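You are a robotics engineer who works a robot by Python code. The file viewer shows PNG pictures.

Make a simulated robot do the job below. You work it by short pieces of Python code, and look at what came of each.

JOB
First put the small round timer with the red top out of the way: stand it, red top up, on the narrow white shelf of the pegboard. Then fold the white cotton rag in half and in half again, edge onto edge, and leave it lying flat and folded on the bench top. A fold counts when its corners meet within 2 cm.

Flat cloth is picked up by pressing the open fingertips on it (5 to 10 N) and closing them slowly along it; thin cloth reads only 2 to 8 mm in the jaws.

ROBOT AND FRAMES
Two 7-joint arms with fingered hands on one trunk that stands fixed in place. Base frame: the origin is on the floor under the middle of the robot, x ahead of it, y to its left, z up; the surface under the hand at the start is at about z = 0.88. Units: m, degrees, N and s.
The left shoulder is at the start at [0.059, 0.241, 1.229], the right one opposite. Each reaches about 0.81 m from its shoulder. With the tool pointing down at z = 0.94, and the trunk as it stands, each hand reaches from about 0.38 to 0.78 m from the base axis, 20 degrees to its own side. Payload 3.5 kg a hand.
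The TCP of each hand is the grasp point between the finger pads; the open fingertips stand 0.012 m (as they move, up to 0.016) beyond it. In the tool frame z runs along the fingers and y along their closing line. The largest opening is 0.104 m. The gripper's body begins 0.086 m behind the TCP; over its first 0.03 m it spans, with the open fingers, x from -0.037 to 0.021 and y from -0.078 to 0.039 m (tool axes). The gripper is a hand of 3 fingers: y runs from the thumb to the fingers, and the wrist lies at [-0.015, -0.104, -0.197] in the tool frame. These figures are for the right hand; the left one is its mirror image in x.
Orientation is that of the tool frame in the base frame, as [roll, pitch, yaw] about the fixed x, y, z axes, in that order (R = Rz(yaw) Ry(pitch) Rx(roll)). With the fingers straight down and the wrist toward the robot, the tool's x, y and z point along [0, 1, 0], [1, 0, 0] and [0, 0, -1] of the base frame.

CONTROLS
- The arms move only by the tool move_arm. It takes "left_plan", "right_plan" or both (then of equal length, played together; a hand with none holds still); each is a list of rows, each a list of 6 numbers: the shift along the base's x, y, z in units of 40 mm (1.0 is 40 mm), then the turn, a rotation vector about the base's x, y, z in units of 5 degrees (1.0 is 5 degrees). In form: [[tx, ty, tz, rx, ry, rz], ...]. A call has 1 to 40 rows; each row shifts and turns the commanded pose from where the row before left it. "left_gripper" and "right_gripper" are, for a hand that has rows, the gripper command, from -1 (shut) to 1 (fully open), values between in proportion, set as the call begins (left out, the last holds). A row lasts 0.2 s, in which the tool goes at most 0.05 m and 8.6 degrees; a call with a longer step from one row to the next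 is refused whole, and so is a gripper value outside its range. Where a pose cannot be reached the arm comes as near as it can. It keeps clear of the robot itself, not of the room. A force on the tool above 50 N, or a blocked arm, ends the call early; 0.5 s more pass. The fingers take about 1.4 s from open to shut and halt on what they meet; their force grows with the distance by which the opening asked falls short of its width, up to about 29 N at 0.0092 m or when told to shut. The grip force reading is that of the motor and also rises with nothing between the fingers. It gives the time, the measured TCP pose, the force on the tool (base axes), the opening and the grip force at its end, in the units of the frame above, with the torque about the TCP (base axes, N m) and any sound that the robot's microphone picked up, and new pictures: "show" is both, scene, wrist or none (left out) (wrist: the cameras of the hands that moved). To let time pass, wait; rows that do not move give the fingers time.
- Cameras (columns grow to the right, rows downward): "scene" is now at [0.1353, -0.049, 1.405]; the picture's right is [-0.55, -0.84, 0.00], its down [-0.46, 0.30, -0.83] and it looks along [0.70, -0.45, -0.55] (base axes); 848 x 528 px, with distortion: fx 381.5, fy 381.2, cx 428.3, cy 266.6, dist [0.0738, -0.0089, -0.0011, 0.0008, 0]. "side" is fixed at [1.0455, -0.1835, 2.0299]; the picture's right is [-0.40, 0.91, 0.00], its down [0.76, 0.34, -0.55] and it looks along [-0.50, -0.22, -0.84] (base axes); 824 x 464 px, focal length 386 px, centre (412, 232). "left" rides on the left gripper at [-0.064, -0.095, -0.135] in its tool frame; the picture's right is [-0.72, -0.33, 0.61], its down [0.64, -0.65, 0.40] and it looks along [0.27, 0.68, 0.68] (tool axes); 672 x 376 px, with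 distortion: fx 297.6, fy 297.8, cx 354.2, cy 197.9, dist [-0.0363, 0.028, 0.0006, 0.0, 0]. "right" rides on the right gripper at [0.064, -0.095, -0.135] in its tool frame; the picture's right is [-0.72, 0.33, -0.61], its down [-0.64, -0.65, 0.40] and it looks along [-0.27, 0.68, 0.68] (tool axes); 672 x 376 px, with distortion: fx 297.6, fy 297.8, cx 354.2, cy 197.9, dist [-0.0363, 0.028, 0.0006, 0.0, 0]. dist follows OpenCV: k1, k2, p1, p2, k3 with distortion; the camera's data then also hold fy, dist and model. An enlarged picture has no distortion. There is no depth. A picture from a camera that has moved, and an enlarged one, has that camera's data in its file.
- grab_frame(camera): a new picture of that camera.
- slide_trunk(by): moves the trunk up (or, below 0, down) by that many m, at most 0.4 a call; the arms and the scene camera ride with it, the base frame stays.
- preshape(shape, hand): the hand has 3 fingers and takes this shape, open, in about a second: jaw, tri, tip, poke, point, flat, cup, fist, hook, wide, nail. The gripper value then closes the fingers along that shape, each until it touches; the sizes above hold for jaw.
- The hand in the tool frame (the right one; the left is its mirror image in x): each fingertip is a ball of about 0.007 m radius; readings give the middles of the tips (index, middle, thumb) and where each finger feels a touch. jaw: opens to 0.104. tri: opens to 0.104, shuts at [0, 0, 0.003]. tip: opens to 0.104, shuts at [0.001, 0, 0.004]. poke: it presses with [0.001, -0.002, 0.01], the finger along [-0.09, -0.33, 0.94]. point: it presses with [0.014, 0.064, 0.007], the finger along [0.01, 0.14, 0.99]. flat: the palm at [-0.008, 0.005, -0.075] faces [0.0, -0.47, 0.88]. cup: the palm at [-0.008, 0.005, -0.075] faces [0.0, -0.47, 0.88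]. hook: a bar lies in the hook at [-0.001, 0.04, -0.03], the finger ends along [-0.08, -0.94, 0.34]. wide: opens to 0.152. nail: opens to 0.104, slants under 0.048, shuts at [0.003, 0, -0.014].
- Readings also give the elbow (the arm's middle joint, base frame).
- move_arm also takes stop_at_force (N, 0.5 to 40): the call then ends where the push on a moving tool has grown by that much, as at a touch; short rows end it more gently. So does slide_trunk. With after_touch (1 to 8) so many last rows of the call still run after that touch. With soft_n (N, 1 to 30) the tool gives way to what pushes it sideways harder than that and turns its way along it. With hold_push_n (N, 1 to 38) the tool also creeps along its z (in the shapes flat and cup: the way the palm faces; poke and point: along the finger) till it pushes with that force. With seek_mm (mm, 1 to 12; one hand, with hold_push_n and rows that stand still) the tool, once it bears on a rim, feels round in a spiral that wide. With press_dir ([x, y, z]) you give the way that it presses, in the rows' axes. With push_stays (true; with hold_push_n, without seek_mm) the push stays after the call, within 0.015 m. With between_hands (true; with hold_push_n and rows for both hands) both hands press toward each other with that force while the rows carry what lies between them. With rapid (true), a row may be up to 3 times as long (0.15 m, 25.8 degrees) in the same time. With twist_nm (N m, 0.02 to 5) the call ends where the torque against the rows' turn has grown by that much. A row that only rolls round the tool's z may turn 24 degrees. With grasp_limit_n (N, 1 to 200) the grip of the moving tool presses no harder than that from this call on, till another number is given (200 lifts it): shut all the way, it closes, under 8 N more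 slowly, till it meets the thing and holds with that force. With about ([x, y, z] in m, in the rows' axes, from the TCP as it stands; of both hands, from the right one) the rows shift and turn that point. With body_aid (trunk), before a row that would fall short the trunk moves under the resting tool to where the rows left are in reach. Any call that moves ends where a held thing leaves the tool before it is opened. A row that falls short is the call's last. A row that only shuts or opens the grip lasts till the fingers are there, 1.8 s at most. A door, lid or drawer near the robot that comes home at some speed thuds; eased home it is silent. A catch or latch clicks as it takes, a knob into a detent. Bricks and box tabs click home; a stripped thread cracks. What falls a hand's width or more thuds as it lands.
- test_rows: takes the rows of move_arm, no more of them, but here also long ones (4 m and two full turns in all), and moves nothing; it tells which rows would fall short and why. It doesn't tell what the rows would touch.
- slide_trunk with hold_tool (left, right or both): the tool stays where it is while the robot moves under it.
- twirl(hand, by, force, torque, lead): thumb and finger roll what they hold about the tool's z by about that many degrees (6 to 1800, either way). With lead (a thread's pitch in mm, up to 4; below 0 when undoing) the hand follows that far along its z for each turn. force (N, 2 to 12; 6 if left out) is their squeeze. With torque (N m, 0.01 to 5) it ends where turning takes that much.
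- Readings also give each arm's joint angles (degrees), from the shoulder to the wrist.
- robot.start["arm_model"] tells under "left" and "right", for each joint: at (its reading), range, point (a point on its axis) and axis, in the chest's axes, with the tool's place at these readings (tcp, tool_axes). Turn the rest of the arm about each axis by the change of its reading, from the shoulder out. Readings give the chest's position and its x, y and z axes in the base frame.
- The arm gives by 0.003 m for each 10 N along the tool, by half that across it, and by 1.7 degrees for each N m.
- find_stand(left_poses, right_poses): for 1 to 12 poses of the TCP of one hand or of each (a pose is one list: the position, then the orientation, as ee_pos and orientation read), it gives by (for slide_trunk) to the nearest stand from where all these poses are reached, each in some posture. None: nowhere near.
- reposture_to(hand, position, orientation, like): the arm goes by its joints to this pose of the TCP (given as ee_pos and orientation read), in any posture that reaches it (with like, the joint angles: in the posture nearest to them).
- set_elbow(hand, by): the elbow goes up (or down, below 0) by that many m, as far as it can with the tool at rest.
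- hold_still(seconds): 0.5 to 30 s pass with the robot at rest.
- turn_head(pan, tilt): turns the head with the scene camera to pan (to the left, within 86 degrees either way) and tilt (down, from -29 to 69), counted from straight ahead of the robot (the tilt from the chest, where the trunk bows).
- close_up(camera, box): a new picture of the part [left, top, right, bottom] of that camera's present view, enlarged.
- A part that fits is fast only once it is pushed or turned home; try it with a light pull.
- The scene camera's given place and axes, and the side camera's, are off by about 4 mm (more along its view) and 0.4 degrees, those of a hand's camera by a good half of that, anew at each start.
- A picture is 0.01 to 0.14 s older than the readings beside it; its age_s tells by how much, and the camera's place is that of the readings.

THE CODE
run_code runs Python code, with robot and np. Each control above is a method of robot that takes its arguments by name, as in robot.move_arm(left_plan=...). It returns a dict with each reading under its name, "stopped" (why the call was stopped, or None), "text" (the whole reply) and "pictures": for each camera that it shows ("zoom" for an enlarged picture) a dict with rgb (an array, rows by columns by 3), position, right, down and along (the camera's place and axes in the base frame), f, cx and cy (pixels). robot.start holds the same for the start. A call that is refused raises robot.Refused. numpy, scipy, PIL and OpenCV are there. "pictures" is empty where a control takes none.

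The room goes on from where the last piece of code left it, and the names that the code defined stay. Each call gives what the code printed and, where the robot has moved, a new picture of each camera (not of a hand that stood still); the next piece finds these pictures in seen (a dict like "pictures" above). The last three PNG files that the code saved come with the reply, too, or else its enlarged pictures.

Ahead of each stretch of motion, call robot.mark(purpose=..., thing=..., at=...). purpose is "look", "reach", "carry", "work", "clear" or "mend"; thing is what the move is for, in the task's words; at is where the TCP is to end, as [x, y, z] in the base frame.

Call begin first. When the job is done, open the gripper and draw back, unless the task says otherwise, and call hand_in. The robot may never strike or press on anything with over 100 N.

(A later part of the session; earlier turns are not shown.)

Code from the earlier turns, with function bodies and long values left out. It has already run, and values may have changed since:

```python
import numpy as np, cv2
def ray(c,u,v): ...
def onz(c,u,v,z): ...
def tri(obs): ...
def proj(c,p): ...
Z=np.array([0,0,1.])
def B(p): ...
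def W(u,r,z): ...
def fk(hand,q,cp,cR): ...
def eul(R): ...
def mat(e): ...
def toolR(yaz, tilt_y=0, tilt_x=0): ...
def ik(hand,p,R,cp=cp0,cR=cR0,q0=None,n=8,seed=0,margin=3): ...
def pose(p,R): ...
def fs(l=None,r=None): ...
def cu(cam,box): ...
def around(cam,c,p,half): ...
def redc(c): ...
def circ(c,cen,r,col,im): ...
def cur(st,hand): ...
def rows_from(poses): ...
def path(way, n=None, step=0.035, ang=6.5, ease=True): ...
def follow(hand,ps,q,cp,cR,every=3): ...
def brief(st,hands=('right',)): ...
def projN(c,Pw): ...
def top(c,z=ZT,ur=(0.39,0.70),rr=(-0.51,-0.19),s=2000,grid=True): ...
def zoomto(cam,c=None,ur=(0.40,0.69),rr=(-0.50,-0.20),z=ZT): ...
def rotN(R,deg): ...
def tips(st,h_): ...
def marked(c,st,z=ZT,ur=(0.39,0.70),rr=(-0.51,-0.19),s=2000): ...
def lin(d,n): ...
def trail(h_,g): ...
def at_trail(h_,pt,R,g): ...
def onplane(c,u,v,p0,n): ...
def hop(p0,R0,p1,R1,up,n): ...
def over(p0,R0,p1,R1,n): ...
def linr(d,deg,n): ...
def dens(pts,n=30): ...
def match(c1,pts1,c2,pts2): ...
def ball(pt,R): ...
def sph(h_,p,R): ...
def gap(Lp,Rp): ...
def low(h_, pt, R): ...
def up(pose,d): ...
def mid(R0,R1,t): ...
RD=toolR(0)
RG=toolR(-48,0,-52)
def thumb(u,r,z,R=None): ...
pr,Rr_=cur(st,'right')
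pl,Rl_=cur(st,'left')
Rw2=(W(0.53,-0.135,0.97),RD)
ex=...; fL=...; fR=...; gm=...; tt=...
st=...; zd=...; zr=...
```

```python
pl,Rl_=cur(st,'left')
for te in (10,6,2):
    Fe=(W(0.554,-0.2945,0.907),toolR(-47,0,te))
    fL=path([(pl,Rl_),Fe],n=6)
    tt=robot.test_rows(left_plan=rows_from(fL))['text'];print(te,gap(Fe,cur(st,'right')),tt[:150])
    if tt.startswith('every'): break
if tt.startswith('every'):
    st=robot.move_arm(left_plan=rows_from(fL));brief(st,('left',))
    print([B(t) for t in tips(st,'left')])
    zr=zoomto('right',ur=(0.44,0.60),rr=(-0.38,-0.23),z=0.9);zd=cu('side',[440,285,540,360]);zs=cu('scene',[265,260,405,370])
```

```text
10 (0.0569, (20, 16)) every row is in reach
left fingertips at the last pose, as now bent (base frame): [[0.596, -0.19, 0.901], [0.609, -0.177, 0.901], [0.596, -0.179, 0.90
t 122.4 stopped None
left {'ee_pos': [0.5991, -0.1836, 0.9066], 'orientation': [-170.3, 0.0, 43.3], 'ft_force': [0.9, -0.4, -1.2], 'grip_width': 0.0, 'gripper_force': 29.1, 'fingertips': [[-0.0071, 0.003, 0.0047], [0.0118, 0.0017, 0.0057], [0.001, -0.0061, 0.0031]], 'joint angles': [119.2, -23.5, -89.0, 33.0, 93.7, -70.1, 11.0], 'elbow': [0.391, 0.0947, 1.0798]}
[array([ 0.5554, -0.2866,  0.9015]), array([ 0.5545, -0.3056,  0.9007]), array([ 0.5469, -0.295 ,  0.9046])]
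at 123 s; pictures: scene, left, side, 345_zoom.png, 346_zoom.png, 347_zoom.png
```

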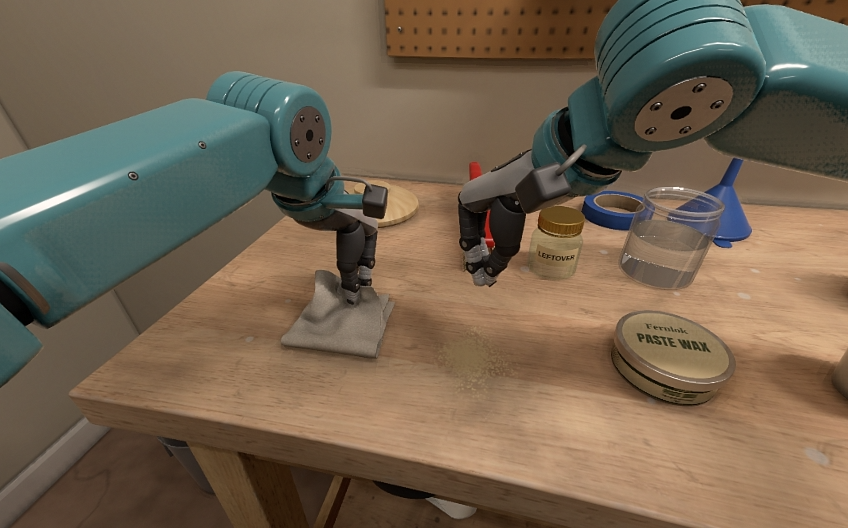

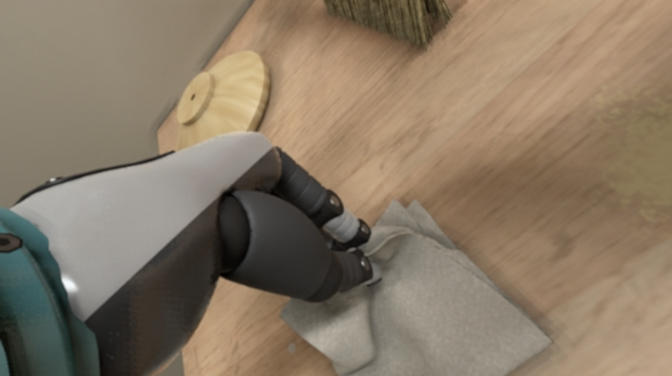

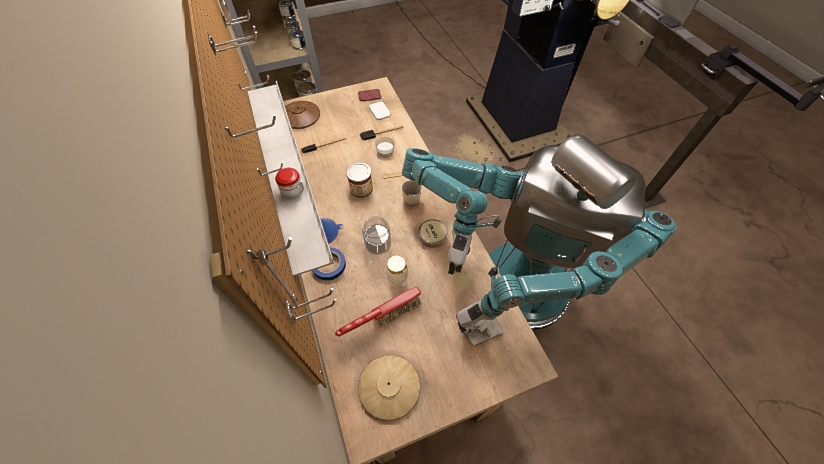

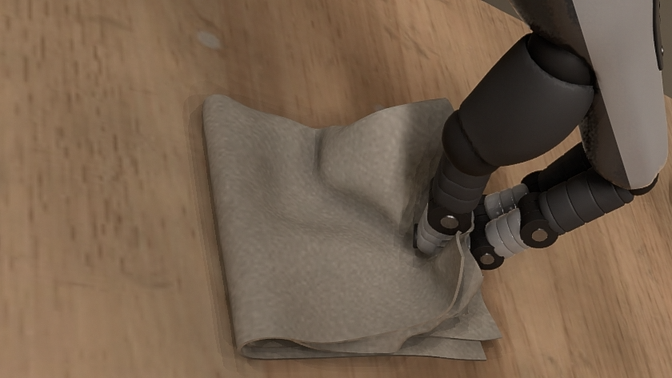

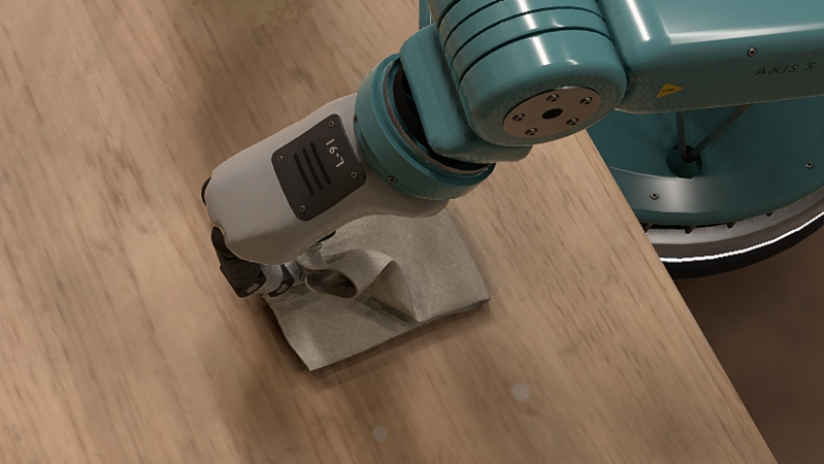

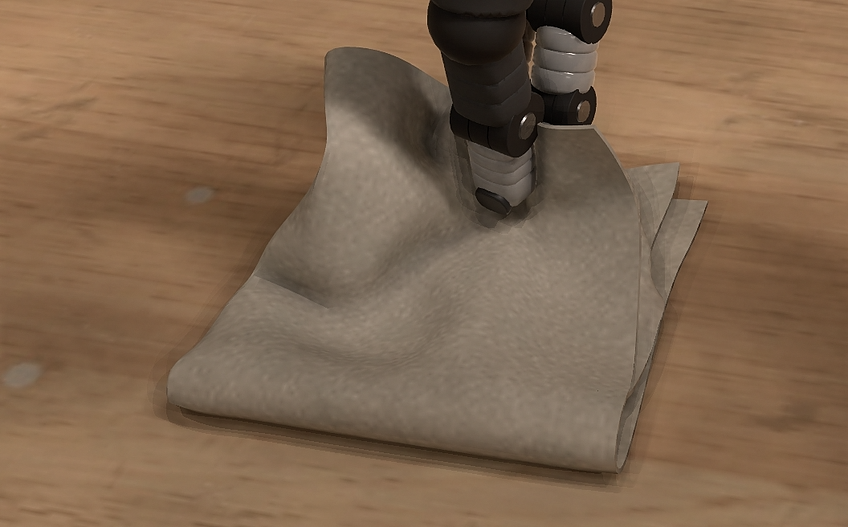

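```python
pl,Rl_=cur(st,'left')
RO=toolR(-47,0,-14)
f1=thumb(0.552,-0.295,0.9035,RO);f2=thumb(0.564,-0.296,0.9015,RO)
fL=path([(pl,Rl_),f1],n=4,ease=False)+path([f1,f2],n=3,ease=False)[1:]
tt=robot.test_rows(left_plan=rows_from(fL))['text'];print(tt[:150])
if tt.startswith('every'):
    st=robot.move_arm(left_plan=rows_from(fL),left_gripper=-0.2);brief(st,('left',))
    print([B(t) for t in tips(st,'left')])
    zr=zoomto('right',ur=(0.44,0.60),rr=(-0.38,-0.23),z=0.9);zd=cu('side',[440,285,540,360]);zs=cu('scene',[265,260,405,370])
```

```text
every row is in reach
left fingertips at the last pose, as now bent (base frame): [[0.624, -0.217, 0.907], [0.638, -0.203, 0.906], [0.624, -0.205, 0.9
t 127.8 stopped None
left {'ee_pos': [0.6254, -0.2102, 0.9112], 'orientation': [166.4, -0.1, 42.7], 'ft_force': [-0.3, -1.3, -0.9], 'grip_width': 0.0417, 'gripper_force': 0.0, 'fingertips': [[-0.0059, 0.027, 0.0034], [0.0117, 0.0281, 0.0039], [0.0004, -0.029, 0.0037]], 'joint angles': [117.1, -9.4, -92.1, 61.8, 74.0, -46.2, 34.0], 'elbow': [0.4207, 0.1636, 1.0706]}
[array([ 0.6176, -0.2866,  0.9142]), array([ 0.6195, -0.3041,  0.914 ]), array([ 0.5636, -0.2951,  0.9008])]
at 128 s; pictures: scene, left, side, 352_zoom.png, 353_zoom.png, 354_zoom.png
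```

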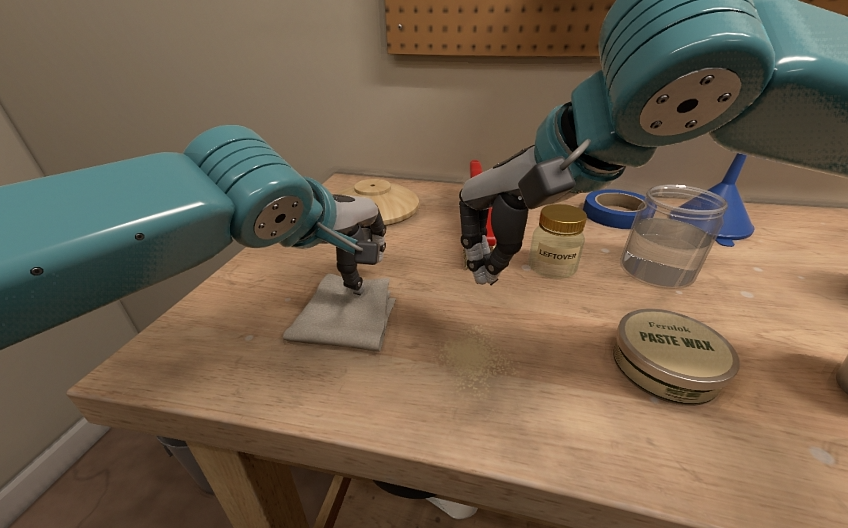

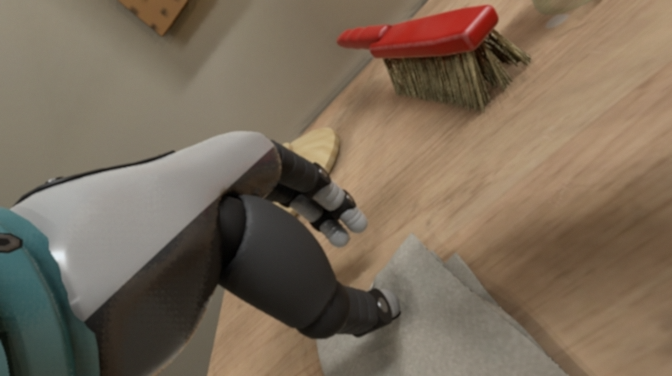

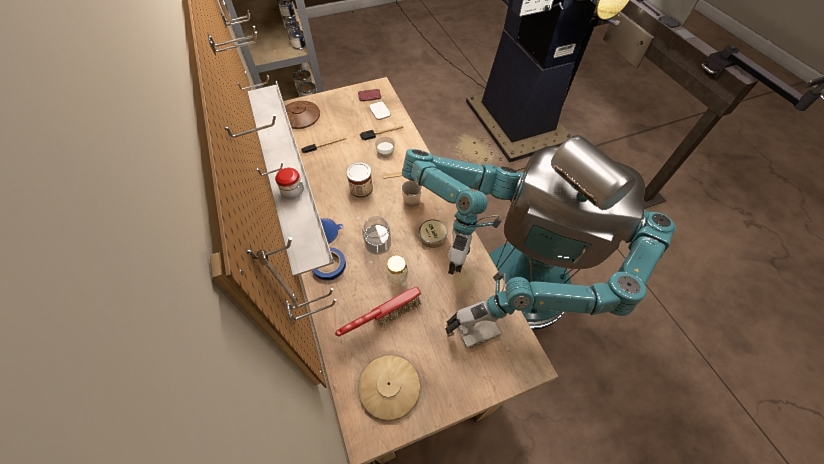

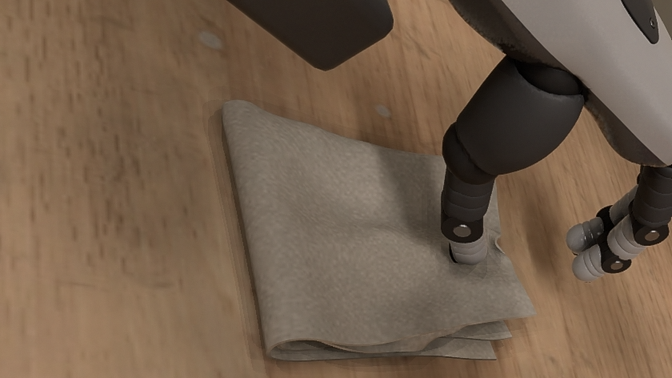

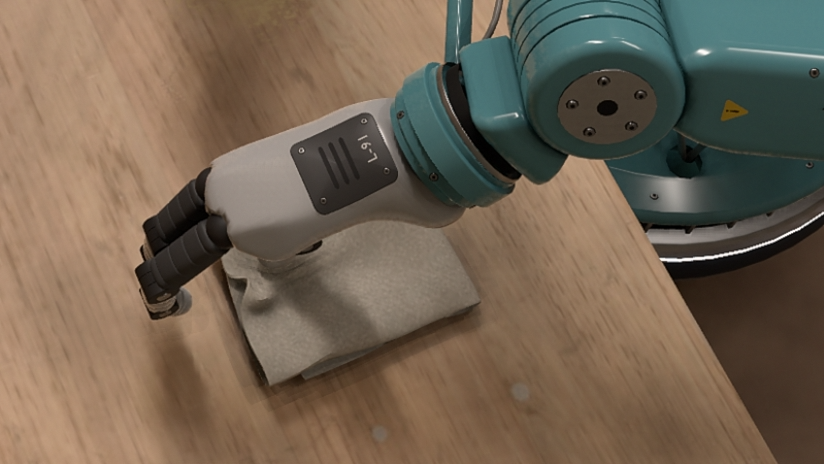

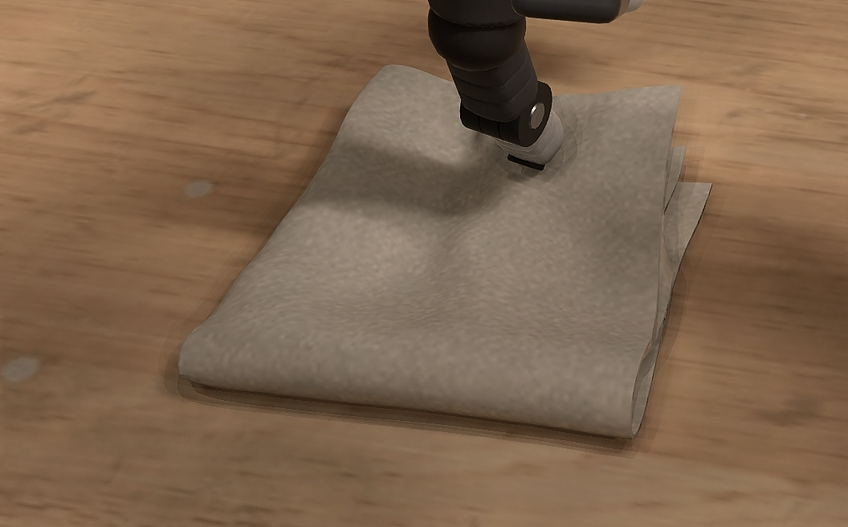

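```python
for n,o in dict(top=[(zr,537,316),(zs,681,85)],second=[(zr,511,335),(zs,686,146)],bottom=[(zr,496,359),(zs,712,183)],topL=[(zd,269,385),(zs,385,66)],foldL=[(zr,224,103),(zd,481,301)],foldR=[(zr,265,348),(zs,634,432)]).items():
    p,res=tri(o);print(n,B(p),res)
print('lowL',B(onz(zd,304,378,0.885)))
zr3=cu('right',[235,115,335,185]);zd3=cu('side',[452,315,492,352]);zs3=cu('scene',[355,265,405,355])
```

```text
top [ 0.5922 -0.2628  0.9011] [0.0018, 0.0018]
second [ 0.5868 -0.261   0.8848] [0.0011, 0.0011]
bottom [ 0.5803 -0.2517  0.878 ] [0.0014, 0.0014]
topL [ 0.5943 -0.3516  0.8959] [0.0022, 0.0022]
foldL [ 0.4772 -0.3487  0.8874] [0.0019, 0.0019]
foldR [ 0.4798 -0.2419  0.8853] [0.0003, 0.0003]
lowL [ 0.5757 -0.3502  0.885 ]
at 128 s; pictures: 356_zoom.png, 357_zoom.png, 358_zoom.png
```

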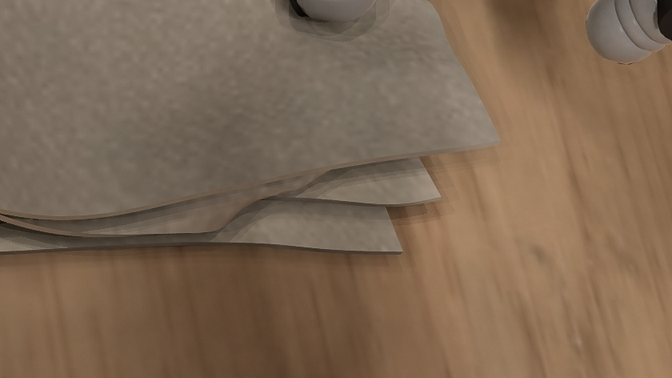

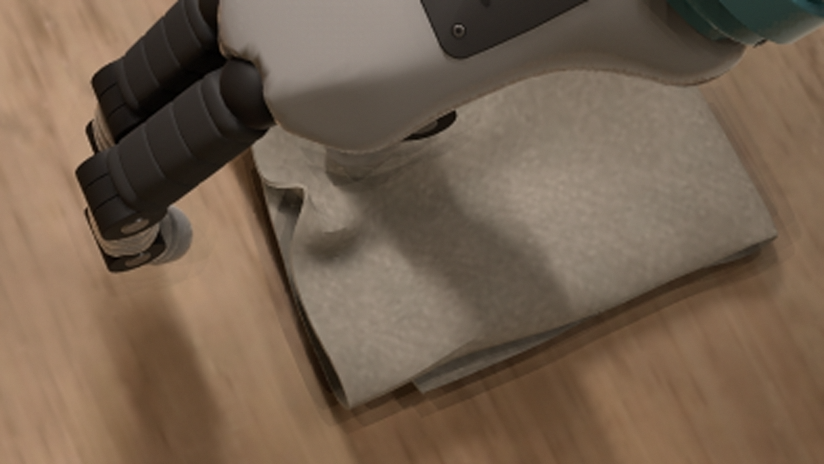

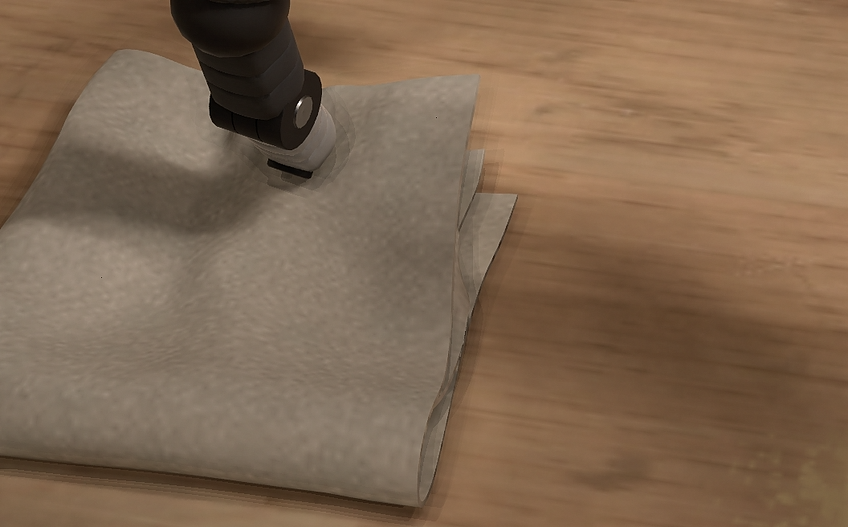

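```python
robot.mark(purpose='work',thing='white cotton rag',at=[float(x) for x in cur(st,'left')[0]+W(-0.017,0.005,-0.001)])
st=robot.move_arm(left_plan=lin(W(-0.001,0,-0.0015),1)+lin(W(-0.016,0.005,0),5));brief(st,('left',))
print([B(t) for t in tips(st,'left')])
zr=zoomto('right',ur=(0.44,0.60),rr=(-0.38,-0.23),z=0.9);zd=cu('side',[440,285,540,360]);zs=cu('scene',[265,260,405,370])
```

```text
t 129.3 stopped None
left {'ee_pos': [0.6106, -0.2006, 0.9097], 'orientation': [166.4, -0.1, 42.7], 'ft_force': [-0.3, 0.7, 1.1], 'grip_width': 0.0417, 'gripper_force': 0.2, 'fingertips': [[-0.0059, 0.027, 0.0034], [0.0117, 0.0281, 0.0039], [0.0004, -0.029, 0.0037]], 'joint angles': [117.6, -6.3, -92.8, 69.2, 70.5, -47.0, 40.0], 'elbow': [0.4224, 0.1791, 1.0726]}
[array([ 0.6004, -0.2829,  0.9127]), array([ 0.6023, -0.3005,  0.9125]), array([ 0.5463, -0.2914,  0.8993])]
at 129 s; pictures: scene, left, side, 361_zoom.png, 362_zoom.png, 363_zoom.png
```

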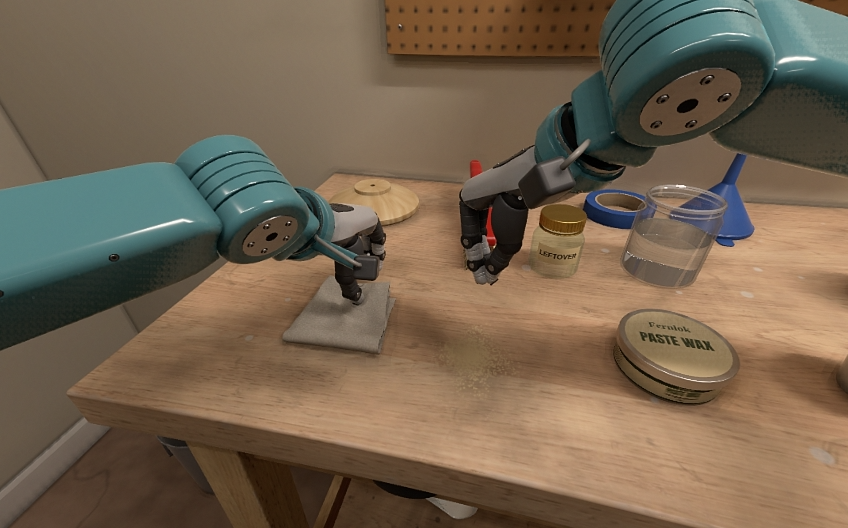

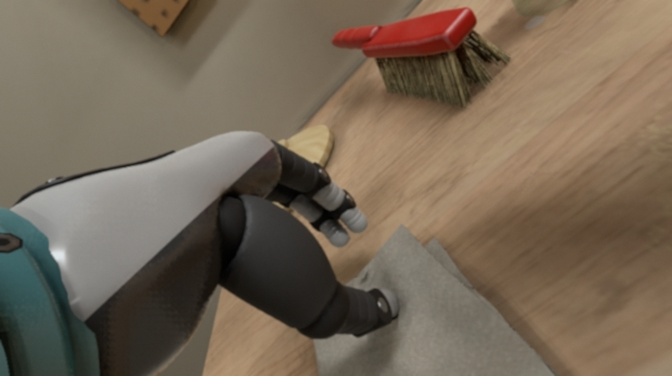

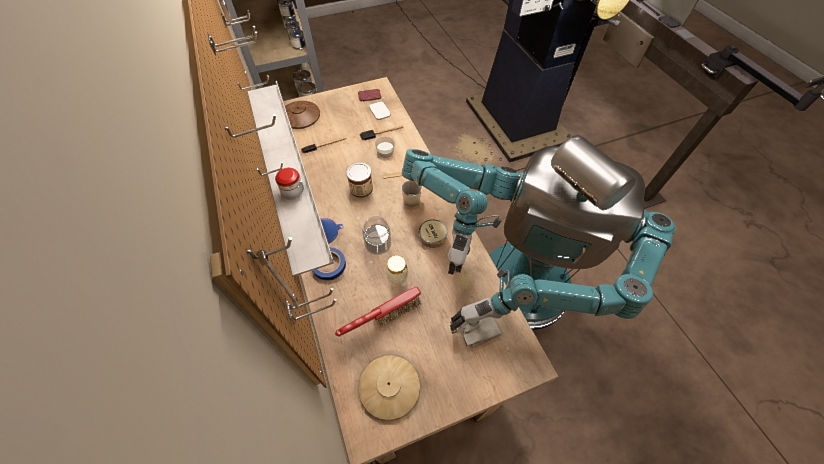

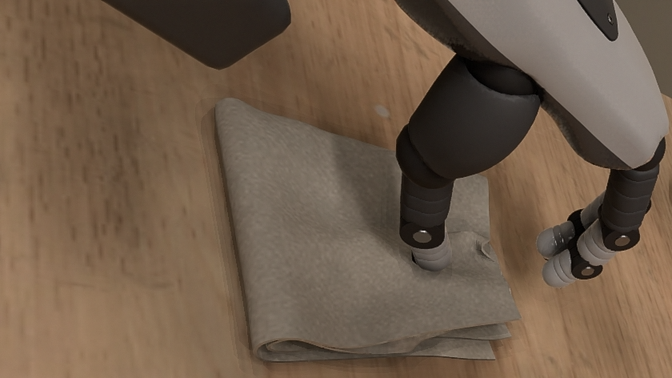

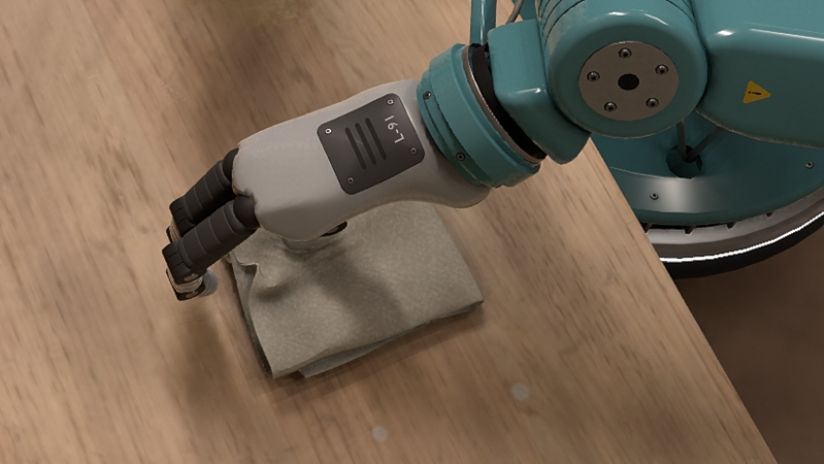

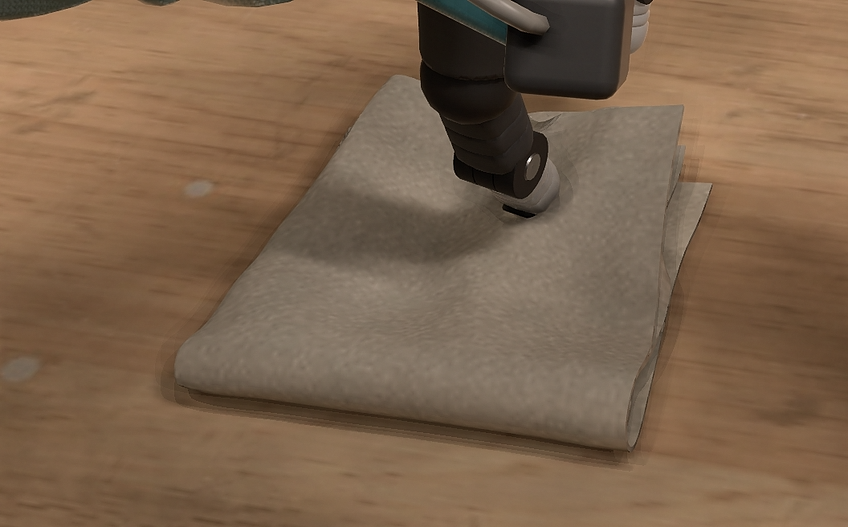

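```python
for n,o in dict(top=[(zr,521,318),(zs,684,105)],topL=[(zd,274,378),(zs,396,75)]).items():
    p,res=tri(o);print(n,B(p),res)
pl,Rl_=cur(st,'left')
fL=path([(pl,RO),thumb(0.549,-0.297,0.912,RO),thumb(0.562,-0.328,0.912,RO),thumb(0.564,-0.332,0.8975,RO)],n=8,ease=False)+path([thumb(0.564,-0.332,0.8975,RO),thumb(0.546,-0.329,0.897,RO)],n=5,ease=False)[1:]
st=robot.move_arm(left_plan=rows_from(fL));brief(st,('left',))
print([B(t) for t in tips(st,'left')])
zr=zoomto('right',ur=(0.44,0.60),rr=(-0.38,-0.23),z=0.9);zd=cu('side',[440,285,540,360]);zs=cu('scene',[265,260,405,370])
```

```text
top [ 0.5814 -0.2589  0.9029] [0.0013, 0.0013]
topL [ 0.591  -0.3482  0.895 ] [0.001, 0.001]
t 132.2 stopped None
left {'ee_pos': [0.6367, -0.1733, 0.9061], 'orientation': [166.4, -0.1, 42.7], 'ft_force': [0.6, 0.3, -0.4], 'grip_width': 0.0417, 'gripper_force': 0.0, 'fingertips': [[-0.0056, 0.0284, 0.004], [0.0117, 0.0281, 0.0039], [0.0004, -0.029, 0.0037]], 'joint angles': [115.7, -2.7, -92.0, 67.5, 73.1, -45.4, 33.1], 'elbow': [0.426, 0.1976, 1.0653]}
[array([ 0.6011, -0.3209,  0.9089]), array([ 0.6014, -0.3382,  0.9089]), array([ 0.5455, -0.3292,  0.8957])]
at 132 s; pictures: scene, left, side, 367_zoom.png, 368_zoom.png, 369_zoom.png
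```

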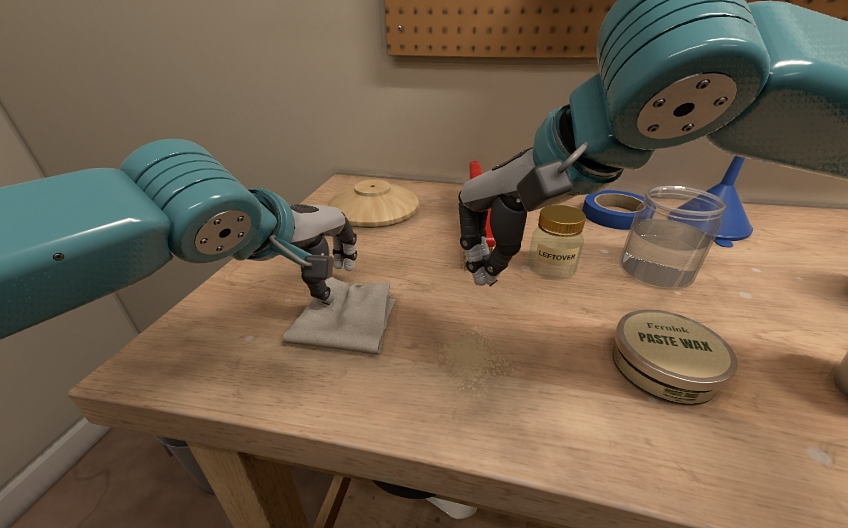

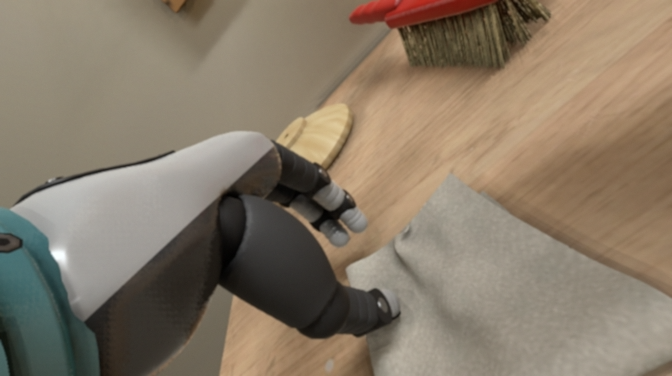

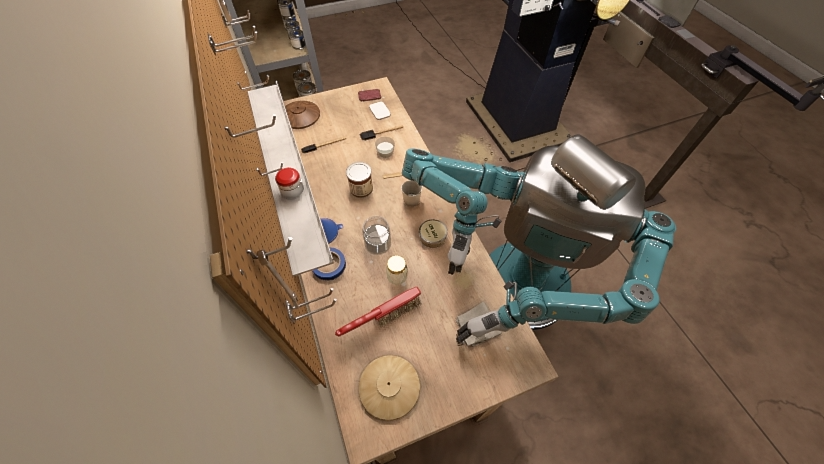

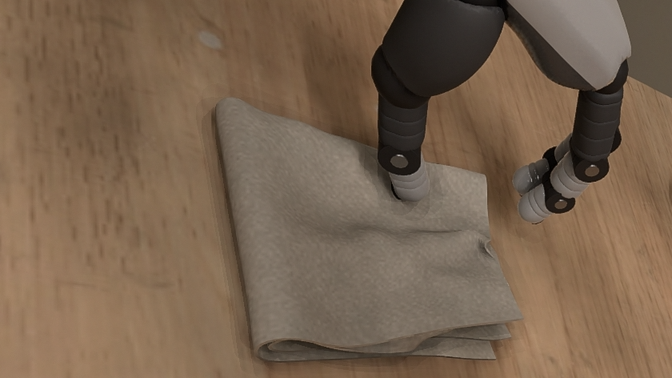

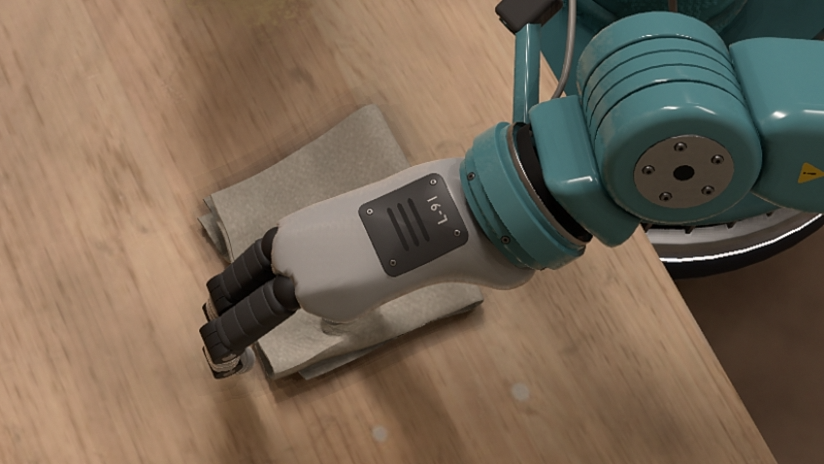

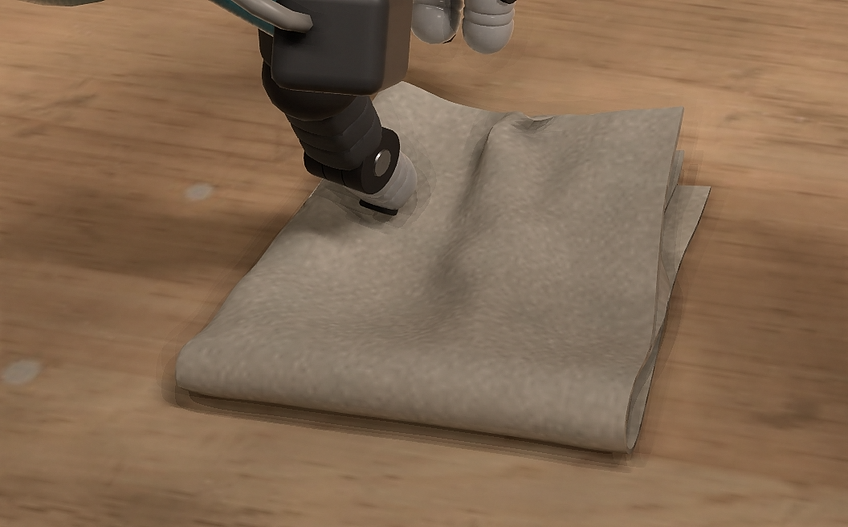

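```python
zd3=cu('side',[452,305,484,331]);zl3=cu('left',[335,160,495,290]);zr3=cu('right',[235,115,335,185])
```

```text
at 132 s; pictures: 371_zoom.png, 372_zoom.png, 373_zoom.png
```

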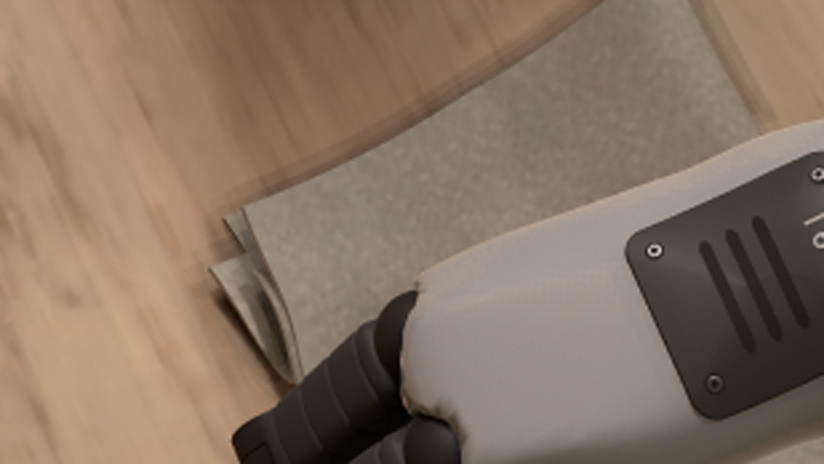

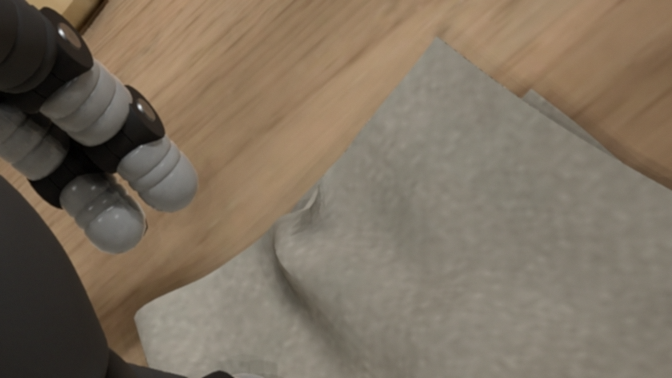

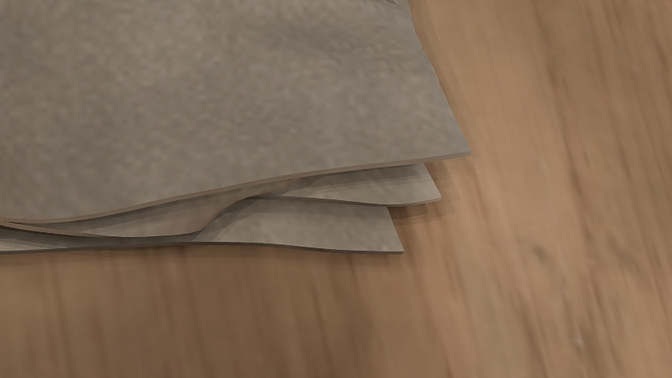

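```python
for n,o in dict(top=[(zr3,471,152),(zd3,243,206),(zs,683,107),(zl3,438,38)],top2=[(zr3,471,152),(zd3,243,206)],second=[(zr3,440,199),(zd3,209,268)],bottom=[(zr3,403,252),(zd3,223,218)],bottom4=[(zr3,403,252),(zd3,223,218),(zs,711,186),(zl3,531,89)],topL=[(zd,274,378),(zr,485,175),(zs,401,81)]).items():
    p,res=tri(o);print(n,B(p),res)
for z in (0.886,0.892): print('third?',z,B(onz(zd3,250,255,z)),B(onz(zd3,262,290,z)))
print('lowL',B(onz(zd,304,378,0.885)))
```

```text
top [ 0.5829 -0.2588  0.9035] [0.0018, 0.0031, 0.0011, 0.0028]
top2 [ 0.5823 -0.2565  0.9031] [0.0013, 0.0013]
second [ 0.5885 -0.2592  0.8827] [0.0013, 0.0013]
bottom [ 0.5805 -0.2494  0.8778] [0.0013, 0.0013]
bottom4 [ 0.5812 -0.2517  0.8784] [0.002, 0.003, 0.001, 0.0029]
topL [ 0.5903 -0.3475  0.8936] [0.001, 0.0015, 0.0007]
third? 0.886 [ 0.5818 -0.2597  0.886 ] [ 0.5826 -0.2669  0.886 ]
third? 0.892 [ 0.5833 -0.2615  0.892 ] [ 0.5841 -0.2687  0.892 ]
lowL [ 0.5757 -0.3502  0.885 ]
at 132 s; pictures: none, as the robot has not moved
```

```python
st=robot.move_arm(left_plan=lin(W(-0.053,0.002,0),8));brief(st,('left',))
print([B(t) for t in tips(st,'left')])
zr=zoomto('right',ur=(0.44,0.60),rr=(-0.38,-0.23),z=0.9);zd=cu('side',[440,285,540,360]);zs=cu('scene',[265,260,405,370])
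```

```text
t 134.4 stopped None
left {'ee_pos': [0.5973, -0.1371, 0.9052], 'orientation': [166.3, -0.1, 42.7], 'ft_force': [-0.5, 0.1, -0.5], 'grip_width': 0.0417, 'gripper_force': 0.2, 'fingertips': [[-0.0056, 0.0284, 0.004], [0.0117, 0.0281, 0.0039], [0.0004, -0.029, 0.0037]], 'joint angles': [117.8, 7.3, -93.4, 87.2, 66.0, -47.9, 45.9], 'elbow': [0.426, 0.2498, 1.0741]}
[array([ 0.5476, -0.3187,  0.908 ]), array([ 0.548 , -0.336 ,  0.9081]), array([ 0.492 , -0.3269,  0.8947])]
at 134 s; pictures: scene, left, side, 376_zoom.png, 377_zoom.png, 378_zoom.png
```

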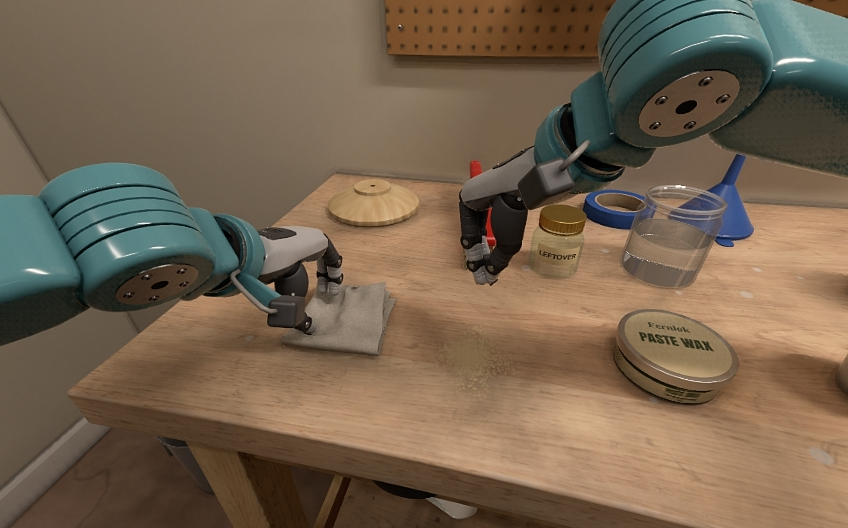

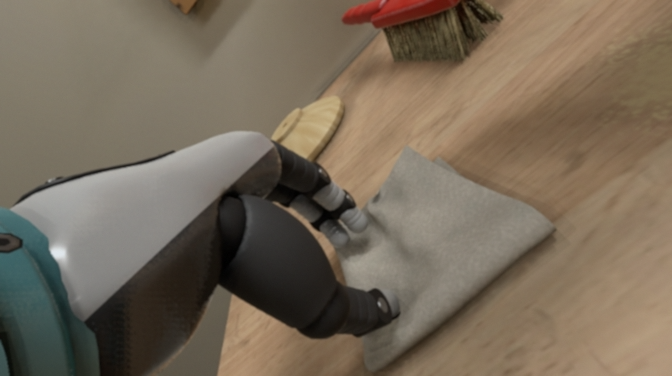

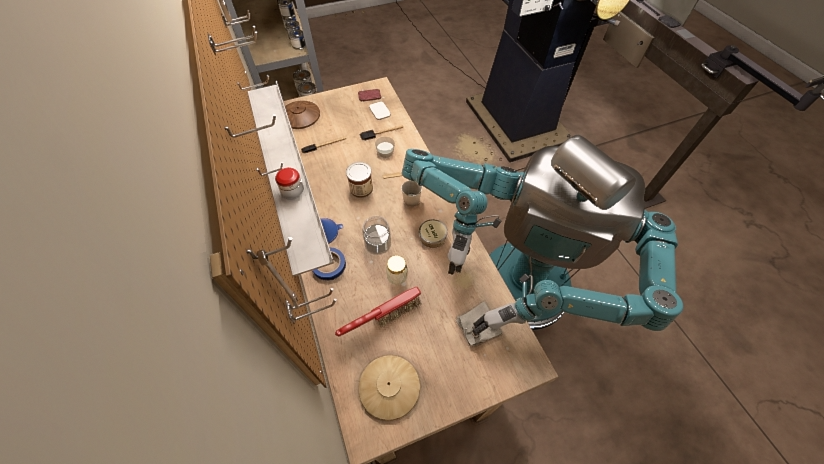

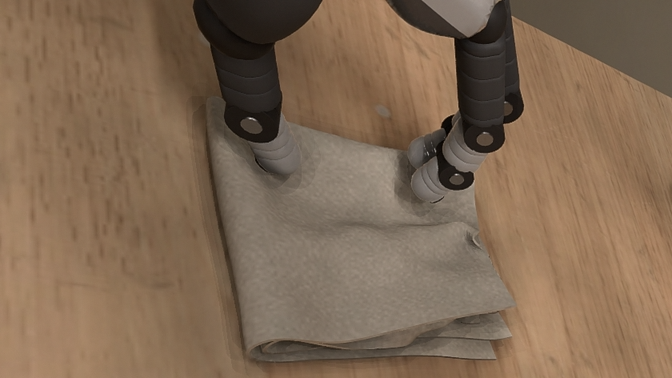

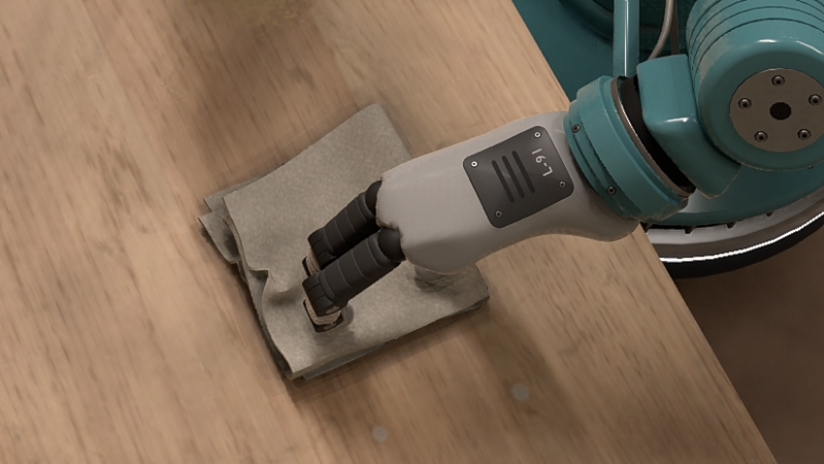

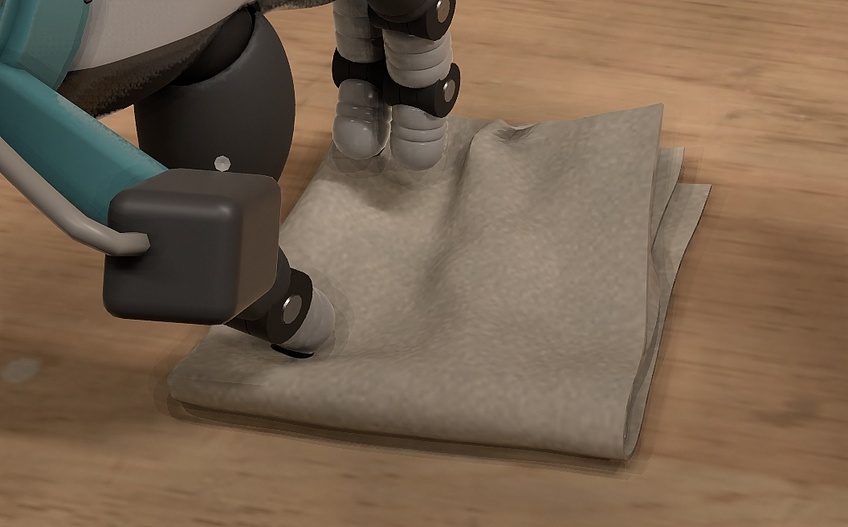

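```python
zd3=cu('side',[452,305,488,335]);zr3=cu('right',[245,130,320,175]);zs3=cu('scene',[365,275,405,325])
```

```text
at 134 s; pictures: 380_zoom.png, 381_zoom.png, 382_zoom.png
```

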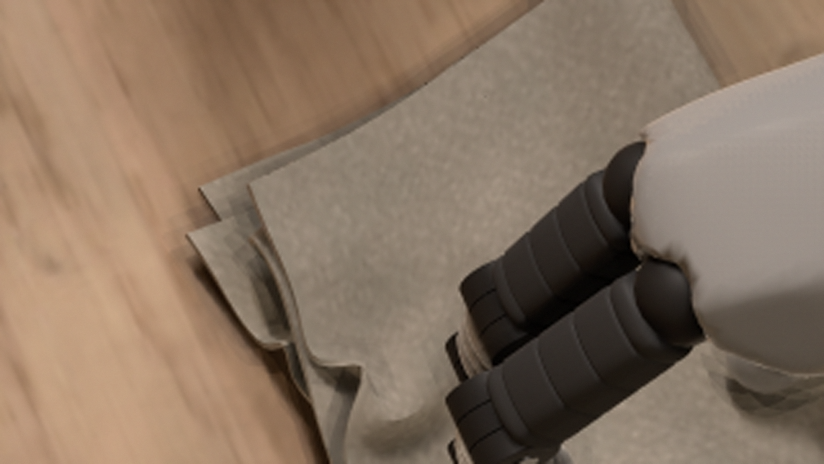

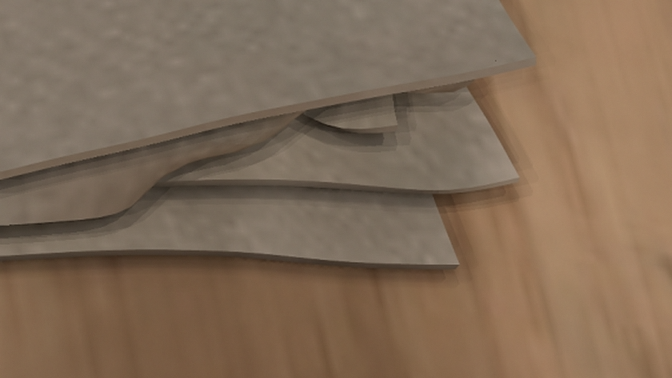

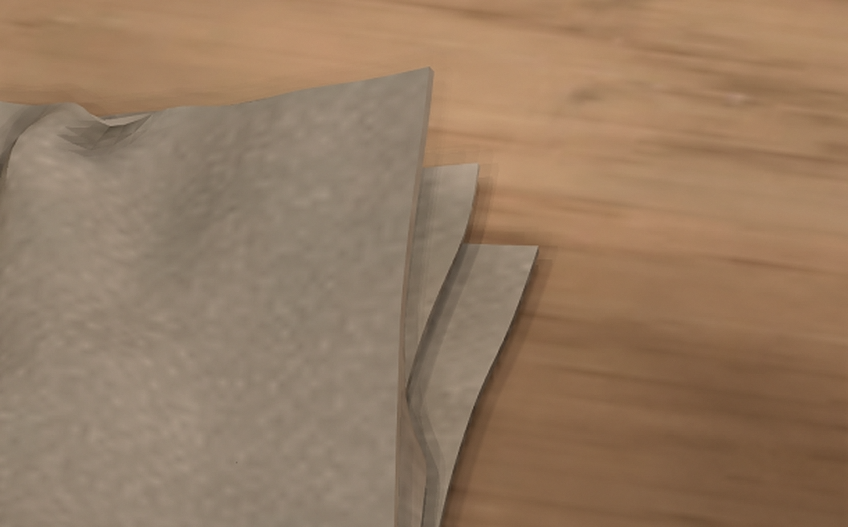

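```python
for n,o in dict(top=[(zr3,536,63),(zd3,249,184)],third=[(zr3,398,130),(zd3,251,235)],second=[(zr3,519,180),(zd3,187,235)],bottom=[(zr3,459,265),(zd3,198,187)],topL=[(zd,292,373),(zr,473,172)]).items():
    p,res=tri(o);print(n,B(p),res)
for z in (0.884,0.888,0.892): print(z,B(onz(zr3,398,130,z)))
```

```text
top [ 0.578  -0.2609  0.9056] [0.0011, 0.0011]
third [ 0.5748 -0.2645  0.8819] [0.0027, 0.0027]
second [ 0.5884 -0.2593  0.8835] [0.0012, 0.0012]
bottom [ 0.5806 -0.2494  0.878 ] [0.0014, 0.0014]
topL [ 0.582  -0.3478  0.893 ] [0.0, 0.0]
0.884 [ 0.5714 -0.2648  0.884 ]
0.888 [ 0.5686 -0.2621  0.888 ]
0.892 [ 0.5658 -0.2593  0.892 ]
at 134 s; pictures: none, as the robot has not moved
```

```python
pl,Rl_=cur(st,'left')
RP=toolR(-47,0,-10)
def tc(u,r,z): return (W(u,r,z)-RP@np.array([0.001,0.002,0.003]),RP)
fL=path([(pl,RO),(pl+Z*0.022,RO),tc(0.545,-0.283,0.926),tc(0.553,-0.277,0.914)],n=8)
fL+=path([tc(0.553,-0.277,0.914),tc(0.561,-0.270,0.900),tc(0.565,-0.266,0.8955)],n=5,ease=False)[1:]
tt=robot.test_rows(left_plan=rows_from(fL))['text'];print(tt[:120],gap(fL[-1],cur(st,'right')))
if tt.startswith('every'):
    robot.mark(purpose='work',thing='white cotton rag',at=[float(x) for x in fL[-1][0]])
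    st=robot.move_arm(left_plan=rows_from(fL[:3]))
    st=robot.move_arm(left_plan=rows_from(fL[2:]),left_gripper=-1);brief(st,('left',))
    print([B(t) for t in tips(st,'left')])
    zr3=cu('right',[245,115,330,180]);zs3=cu('scene',[335,265,415,335]);zd=cu('side',[440,285,540,360])
```

```text
every row is in reach
left fingertips at the last pose, as now bent (base frame): [[0.6, -0.236, 0.899], [0.612, -0.224, (0.067, (16, 3))
t 137.8 stopped None
left {'ee_pos': [0.5849, -0.2102, 0.8975], 'orientation': [170.5, 0.0, 42.6], 'ft_force': [0.3, -0.3, 0.3], 'grip_width': 0.0, 'gripper_force': 29.0, 'fingertips': [[-0.0066, 0.0017, 0.0039], [0.0106, -0.0009, 0.0028], [0.0014, -0.0021, 0.0028]], 'joint angles': [116.8, -8.8, -92.7, 69.6, 71.3, -50.9, 41.3], 'elbow': [0.418, 0.1643, 1.0753]}
[array([ 0.5643, -0.2583,  0.8939]), array([ 0.5622, -0.2756,  0.8946]), array([ 0.5607, -0.2664,  0.8944])]
at 138 s; pictures: scene, left, side, 386_zoom.png, 387_zoom.png, 388_zoom.png
```

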